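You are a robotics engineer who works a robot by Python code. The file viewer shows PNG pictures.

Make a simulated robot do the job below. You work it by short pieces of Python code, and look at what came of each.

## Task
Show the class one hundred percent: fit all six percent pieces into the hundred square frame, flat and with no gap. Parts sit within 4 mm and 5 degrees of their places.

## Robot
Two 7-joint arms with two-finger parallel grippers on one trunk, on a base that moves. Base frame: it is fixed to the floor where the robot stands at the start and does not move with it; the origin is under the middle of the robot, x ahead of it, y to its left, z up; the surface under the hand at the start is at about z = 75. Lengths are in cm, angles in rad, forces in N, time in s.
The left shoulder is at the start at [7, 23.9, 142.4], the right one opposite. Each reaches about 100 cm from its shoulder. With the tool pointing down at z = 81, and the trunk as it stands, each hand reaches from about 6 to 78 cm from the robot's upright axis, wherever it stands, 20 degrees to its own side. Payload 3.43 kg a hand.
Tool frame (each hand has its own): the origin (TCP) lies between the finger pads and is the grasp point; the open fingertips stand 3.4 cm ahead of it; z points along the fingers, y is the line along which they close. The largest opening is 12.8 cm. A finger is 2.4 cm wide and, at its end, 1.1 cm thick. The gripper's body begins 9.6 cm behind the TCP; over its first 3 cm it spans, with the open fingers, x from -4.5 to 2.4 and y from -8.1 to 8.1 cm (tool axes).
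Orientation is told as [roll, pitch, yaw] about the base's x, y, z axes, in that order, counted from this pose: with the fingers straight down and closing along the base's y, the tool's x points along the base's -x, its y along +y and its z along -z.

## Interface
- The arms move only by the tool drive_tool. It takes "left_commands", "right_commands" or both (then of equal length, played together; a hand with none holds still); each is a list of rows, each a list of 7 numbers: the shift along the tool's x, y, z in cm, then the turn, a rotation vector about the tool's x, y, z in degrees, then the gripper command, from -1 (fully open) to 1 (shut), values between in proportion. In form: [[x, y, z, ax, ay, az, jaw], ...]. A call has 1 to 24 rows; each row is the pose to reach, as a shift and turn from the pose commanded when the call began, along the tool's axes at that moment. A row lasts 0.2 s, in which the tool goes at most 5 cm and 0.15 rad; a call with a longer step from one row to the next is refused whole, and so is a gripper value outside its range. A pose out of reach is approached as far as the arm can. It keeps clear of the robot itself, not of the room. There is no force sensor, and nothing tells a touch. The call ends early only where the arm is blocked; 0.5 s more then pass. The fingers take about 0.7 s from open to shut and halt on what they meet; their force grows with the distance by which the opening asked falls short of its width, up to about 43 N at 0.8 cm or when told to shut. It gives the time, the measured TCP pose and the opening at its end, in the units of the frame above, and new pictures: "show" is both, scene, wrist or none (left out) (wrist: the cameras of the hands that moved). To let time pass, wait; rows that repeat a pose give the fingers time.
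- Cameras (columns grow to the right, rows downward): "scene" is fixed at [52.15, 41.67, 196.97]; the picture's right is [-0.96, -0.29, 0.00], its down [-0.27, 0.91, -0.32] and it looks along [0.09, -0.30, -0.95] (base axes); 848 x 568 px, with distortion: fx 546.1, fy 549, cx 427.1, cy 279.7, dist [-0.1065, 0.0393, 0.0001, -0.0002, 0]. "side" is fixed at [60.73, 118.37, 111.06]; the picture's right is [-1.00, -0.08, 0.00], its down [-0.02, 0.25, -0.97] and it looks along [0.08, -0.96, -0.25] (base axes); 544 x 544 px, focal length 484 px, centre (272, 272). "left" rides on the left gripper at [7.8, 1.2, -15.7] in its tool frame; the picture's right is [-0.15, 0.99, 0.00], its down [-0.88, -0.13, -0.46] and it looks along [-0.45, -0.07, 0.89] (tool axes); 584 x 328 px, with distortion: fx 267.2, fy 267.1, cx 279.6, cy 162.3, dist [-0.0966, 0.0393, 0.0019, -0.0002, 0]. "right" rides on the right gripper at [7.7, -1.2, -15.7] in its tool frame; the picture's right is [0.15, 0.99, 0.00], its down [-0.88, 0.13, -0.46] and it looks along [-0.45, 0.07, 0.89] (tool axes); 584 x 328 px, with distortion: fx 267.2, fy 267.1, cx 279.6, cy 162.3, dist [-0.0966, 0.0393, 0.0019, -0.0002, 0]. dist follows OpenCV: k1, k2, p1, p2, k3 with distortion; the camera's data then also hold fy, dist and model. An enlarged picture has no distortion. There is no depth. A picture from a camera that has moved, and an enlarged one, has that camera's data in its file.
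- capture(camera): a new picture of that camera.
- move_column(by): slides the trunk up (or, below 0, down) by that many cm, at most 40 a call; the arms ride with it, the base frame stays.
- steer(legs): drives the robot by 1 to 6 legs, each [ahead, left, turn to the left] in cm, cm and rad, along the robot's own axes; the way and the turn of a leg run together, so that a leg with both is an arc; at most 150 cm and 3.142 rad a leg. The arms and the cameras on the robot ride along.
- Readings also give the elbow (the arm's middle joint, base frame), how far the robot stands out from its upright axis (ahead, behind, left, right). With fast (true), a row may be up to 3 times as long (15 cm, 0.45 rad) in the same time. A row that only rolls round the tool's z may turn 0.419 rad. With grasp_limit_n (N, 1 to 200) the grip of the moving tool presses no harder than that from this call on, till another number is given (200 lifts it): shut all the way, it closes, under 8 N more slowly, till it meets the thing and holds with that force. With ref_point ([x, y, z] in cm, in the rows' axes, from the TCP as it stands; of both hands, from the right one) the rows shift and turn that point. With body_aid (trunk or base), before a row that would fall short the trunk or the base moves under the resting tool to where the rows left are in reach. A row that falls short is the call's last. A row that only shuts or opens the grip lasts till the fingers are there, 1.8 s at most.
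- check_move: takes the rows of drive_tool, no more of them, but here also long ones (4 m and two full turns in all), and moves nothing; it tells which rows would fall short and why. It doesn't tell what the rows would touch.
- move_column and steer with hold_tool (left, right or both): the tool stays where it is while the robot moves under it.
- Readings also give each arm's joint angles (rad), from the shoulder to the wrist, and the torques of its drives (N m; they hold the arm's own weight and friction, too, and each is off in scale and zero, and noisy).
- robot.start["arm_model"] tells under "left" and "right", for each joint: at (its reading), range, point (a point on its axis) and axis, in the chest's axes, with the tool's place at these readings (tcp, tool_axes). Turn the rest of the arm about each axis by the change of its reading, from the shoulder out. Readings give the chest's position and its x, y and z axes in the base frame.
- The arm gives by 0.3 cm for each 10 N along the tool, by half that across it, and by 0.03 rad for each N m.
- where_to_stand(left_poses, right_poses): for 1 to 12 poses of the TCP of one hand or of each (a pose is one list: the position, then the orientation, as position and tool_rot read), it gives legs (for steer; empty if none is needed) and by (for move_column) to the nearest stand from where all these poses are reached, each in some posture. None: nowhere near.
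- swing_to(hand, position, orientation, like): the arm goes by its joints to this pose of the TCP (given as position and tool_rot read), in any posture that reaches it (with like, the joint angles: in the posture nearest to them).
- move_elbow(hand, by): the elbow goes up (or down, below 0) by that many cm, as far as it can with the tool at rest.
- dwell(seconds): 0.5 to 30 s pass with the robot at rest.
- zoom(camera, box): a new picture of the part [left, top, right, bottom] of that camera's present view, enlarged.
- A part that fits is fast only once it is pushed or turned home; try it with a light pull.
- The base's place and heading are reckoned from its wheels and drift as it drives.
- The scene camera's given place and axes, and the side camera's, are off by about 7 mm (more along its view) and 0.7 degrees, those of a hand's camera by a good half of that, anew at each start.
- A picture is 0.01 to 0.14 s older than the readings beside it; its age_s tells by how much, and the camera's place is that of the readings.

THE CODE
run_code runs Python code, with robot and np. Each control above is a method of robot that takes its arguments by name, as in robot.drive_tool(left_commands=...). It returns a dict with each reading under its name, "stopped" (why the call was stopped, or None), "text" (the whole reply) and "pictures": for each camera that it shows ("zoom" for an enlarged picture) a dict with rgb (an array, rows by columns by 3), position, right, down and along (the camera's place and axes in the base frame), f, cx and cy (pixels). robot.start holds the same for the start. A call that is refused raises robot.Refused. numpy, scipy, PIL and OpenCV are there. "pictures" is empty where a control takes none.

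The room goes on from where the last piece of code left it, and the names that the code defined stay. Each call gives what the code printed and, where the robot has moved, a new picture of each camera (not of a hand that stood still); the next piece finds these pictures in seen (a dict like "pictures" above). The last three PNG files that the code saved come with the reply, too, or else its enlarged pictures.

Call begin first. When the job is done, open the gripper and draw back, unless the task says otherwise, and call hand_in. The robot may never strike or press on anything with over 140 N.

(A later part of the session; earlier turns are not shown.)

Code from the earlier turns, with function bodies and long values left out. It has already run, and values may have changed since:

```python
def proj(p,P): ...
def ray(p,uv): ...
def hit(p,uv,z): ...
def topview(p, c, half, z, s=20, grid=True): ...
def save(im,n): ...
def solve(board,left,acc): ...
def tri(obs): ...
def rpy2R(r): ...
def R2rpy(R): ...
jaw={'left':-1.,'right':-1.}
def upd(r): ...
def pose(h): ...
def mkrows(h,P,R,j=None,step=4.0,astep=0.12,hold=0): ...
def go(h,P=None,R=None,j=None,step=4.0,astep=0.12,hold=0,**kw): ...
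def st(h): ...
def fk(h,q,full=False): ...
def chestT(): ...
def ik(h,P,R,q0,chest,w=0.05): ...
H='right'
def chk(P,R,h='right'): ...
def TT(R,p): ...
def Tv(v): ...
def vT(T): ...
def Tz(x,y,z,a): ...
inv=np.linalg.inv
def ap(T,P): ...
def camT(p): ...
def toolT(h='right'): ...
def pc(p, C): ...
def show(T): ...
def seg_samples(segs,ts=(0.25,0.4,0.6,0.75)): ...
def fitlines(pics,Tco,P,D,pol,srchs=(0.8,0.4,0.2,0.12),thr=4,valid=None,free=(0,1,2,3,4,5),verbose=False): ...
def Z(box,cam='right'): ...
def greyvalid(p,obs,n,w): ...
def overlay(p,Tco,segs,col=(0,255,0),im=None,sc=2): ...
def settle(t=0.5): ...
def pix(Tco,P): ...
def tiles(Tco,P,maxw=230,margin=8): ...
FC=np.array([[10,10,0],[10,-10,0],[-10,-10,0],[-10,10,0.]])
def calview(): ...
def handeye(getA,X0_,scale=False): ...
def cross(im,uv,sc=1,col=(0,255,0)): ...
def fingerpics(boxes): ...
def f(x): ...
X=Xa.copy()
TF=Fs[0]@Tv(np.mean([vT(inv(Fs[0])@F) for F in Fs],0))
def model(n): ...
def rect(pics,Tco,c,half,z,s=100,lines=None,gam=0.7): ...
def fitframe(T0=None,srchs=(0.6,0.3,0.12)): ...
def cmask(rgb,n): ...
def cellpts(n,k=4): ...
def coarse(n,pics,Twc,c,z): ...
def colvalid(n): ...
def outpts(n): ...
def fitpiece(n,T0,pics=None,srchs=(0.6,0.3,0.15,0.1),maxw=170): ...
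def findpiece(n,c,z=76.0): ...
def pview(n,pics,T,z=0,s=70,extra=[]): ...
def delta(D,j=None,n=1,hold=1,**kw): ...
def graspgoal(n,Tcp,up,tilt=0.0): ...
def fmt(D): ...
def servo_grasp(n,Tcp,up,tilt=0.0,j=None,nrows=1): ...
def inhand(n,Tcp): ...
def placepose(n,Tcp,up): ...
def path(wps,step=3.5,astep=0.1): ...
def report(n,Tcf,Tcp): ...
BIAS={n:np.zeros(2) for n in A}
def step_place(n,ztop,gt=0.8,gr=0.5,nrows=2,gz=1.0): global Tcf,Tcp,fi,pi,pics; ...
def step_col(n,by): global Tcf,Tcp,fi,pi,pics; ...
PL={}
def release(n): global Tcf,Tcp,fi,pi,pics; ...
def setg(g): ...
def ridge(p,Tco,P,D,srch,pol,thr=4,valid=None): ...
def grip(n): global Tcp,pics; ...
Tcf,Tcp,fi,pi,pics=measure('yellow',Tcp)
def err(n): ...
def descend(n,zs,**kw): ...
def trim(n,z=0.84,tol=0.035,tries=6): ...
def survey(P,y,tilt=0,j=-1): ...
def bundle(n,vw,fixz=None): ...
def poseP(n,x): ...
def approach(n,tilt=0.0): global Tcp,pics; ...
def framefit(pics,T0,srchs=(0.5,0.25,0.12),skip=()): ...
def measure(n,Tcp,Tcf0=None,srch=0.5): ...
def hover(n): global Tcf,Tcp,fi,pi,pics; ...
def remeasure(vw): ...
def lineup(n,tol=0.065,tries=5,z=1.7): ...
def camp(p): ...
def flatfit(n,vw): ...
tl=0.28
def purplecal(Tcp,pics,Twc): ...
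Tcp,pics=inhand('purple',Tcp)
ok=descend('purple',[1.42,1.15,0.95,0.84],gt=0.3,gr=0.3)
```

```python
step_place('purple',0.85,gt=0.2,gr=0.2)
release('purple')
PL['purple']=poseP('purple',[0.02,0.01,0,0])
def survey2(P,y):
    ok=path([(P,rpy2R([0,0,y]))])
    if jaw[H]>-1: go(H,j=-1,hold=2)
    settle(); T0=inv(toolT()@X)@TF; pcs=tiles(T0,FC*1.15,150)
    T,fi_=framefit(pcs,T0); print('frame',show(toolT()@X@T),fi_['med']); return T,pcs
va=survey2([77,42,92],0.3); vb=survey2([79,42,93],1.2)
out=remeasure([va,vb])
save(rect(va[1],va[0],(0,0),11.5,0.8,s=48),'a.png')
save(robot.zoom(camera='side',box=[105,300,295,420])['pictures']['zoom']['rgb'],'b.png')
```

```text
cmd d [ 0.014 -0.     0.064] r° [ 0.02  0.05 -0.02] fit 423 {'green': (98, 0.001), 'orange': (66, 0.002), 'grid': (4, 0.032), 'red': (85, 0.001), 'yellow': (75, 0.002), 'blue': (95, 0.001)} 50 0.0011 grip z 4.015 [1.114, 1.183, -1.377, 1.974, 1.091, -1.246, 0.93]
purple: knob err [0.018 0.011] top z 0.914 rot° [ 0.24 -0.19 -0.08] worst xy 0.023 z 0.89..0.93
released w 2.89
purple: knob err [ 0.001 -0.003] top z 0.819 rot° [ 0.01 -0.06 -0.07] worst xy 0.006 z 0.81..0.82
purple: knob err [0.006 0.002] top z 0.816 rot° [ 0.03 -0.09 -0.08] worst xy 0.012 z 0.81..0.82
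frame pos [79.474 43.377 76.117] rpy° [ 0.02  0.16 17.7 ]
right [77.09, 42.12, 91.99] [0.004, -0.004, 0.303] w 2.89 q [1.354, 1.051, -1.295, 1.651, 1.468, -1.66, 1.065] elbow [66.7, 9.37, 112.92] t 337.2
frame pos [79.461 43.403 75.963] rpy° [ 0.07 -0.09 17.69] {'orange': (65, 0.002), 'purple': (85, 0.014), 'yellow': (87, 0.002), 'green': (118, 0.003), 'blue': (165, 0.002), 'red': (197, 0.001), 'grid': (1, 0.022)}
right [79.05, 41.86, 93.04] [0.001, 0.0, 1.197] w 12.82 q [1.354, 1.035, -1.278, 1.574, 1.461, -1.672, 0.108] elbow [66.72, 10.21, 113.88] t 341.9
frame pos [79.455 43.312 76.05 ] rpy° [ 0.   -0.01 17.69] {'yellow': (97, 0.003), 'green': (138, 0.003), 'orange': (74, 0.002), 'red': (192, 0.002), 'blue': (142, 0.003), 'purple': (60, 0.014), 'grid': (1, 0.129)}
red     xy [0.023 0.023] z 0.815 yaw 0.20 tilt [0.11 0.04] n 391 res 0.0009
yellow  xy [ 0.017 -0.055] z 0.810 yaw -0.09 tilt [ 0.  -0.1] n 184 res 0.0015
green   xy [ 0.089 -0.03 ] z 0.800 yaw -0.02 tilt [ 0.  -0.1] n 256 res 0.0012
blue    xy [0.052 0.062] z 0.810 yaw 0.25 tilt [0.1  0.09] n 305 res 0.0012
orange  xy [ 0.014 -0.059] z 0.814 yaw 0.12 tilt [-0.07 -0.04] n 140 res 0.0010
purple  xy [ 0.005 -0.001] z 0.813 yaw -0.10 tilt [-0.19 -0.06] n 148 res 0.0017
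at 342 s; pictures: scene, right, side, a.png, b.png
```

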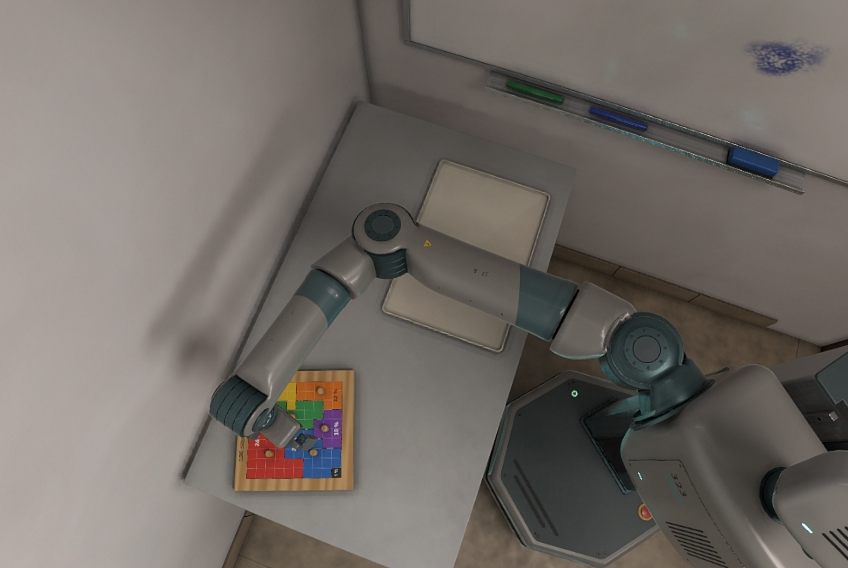

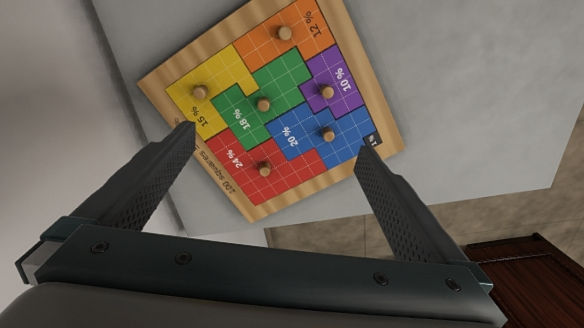

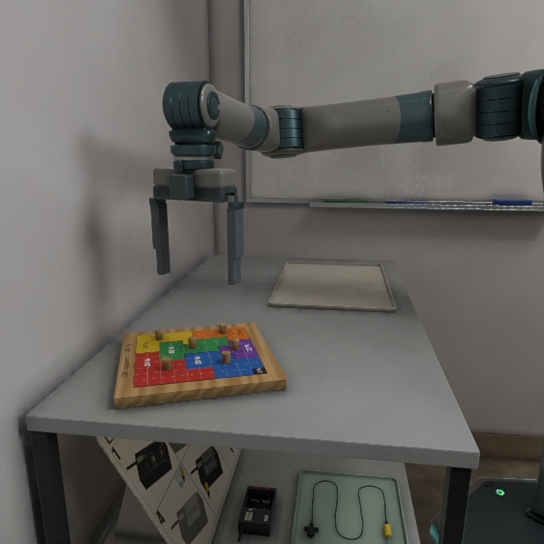

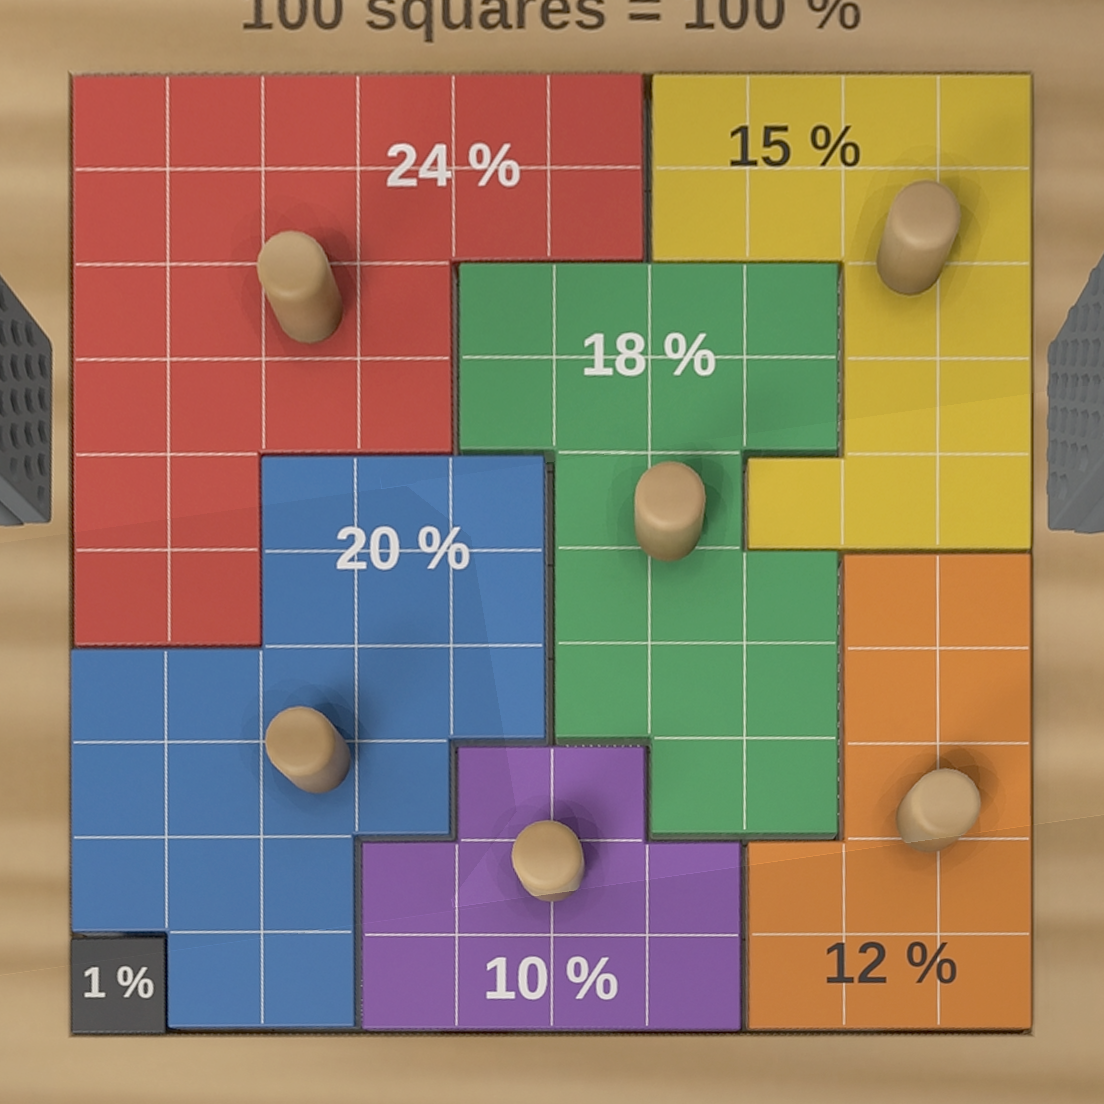

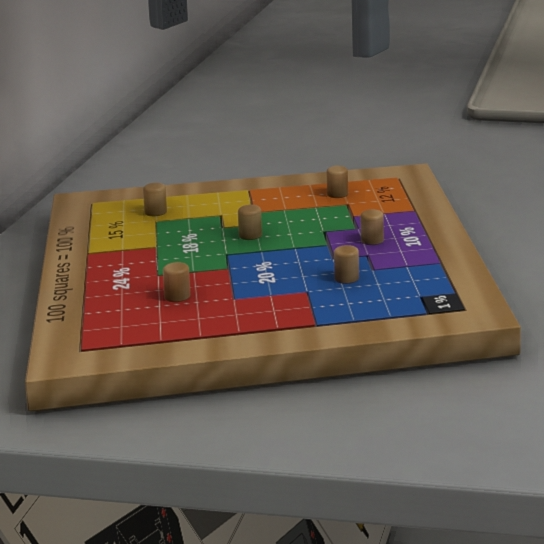

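```python
ok=path([([66,16,95],rpy2R([0,0,0.6]))])
r=upd(robot.move_column(by=12)); settle(2.0); st('right'); st('left')
save(robot.zoom(camera='scene',box=[220,355,375,505])['pictures']['zoom']['rgb'],'a.png')
```

```text
right [66.14, 16.17, 95.05] [-0.001, -0.004, 0.599] w 12.82 q [1.265, 1.744, -1.288, 2.208, 1.597, -1.52, 0.658] elbow [52.36, -14.97, 120.35] t 345.4
right [66.16, 16.22, 106.97] [-0.001, -0.004, 0.599] w 12.82 q [1.257, 1.745, -1.281, 2.21, 1.599, -1.52, 0.658] elbow [52.2, -15.04, 132.28] t 349.3
left [6.56, 89.81, 99.59] [-0.002, -0.447, 2.353] w 12.82 q [1.271, 1.061, -1.489, 2.267, 1.173, -1.941, 2.744] elbow [-18.35, 93.01, 123.5] t 349.3
at 349 s; pictures: scene, right, left, side, a.png
```

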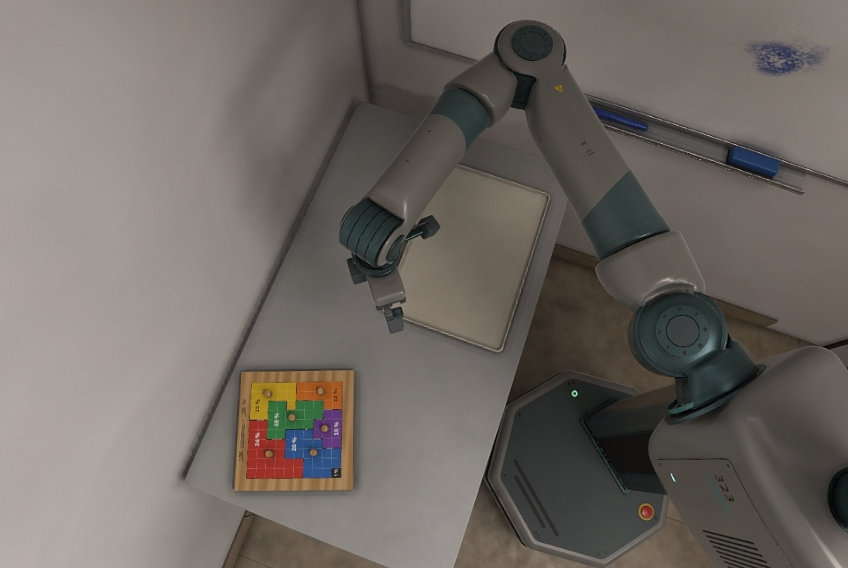

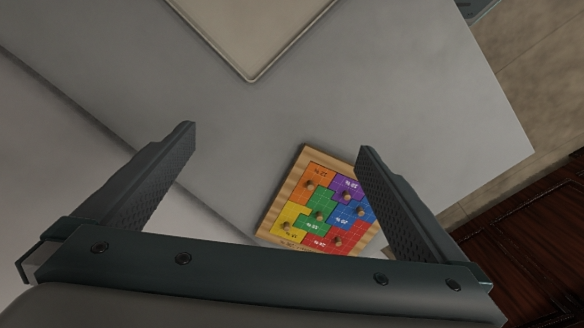

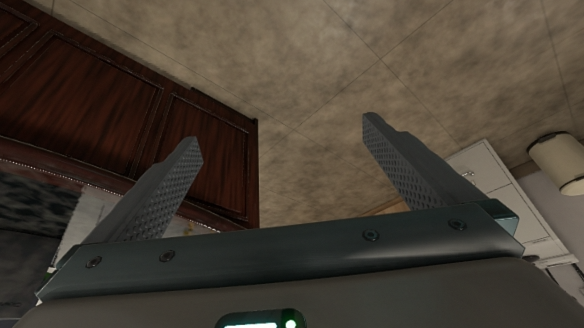

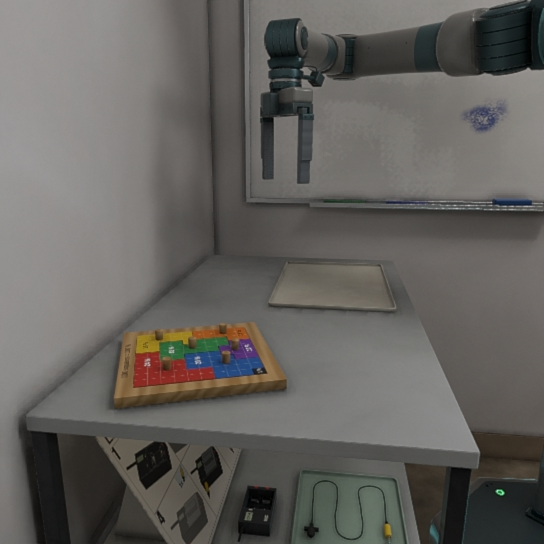

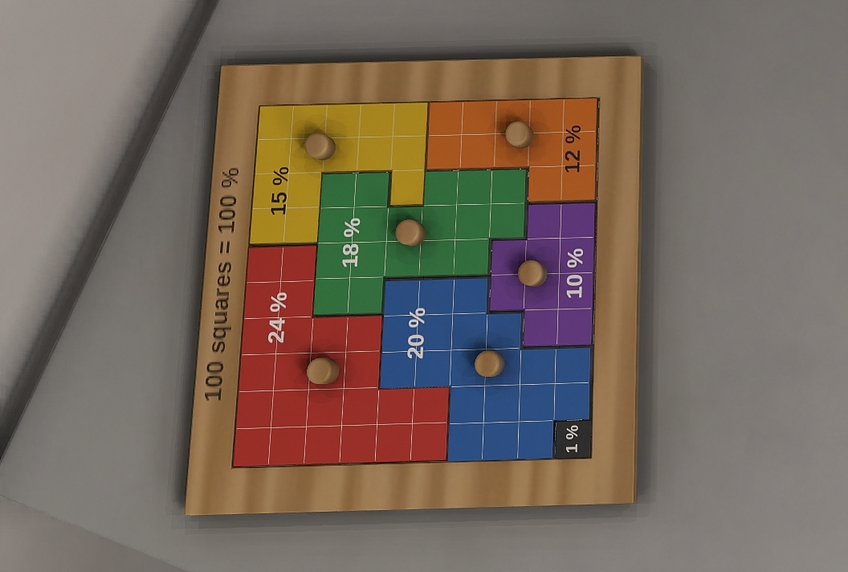

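Request:
hand_in()

```text
Handed in.
```

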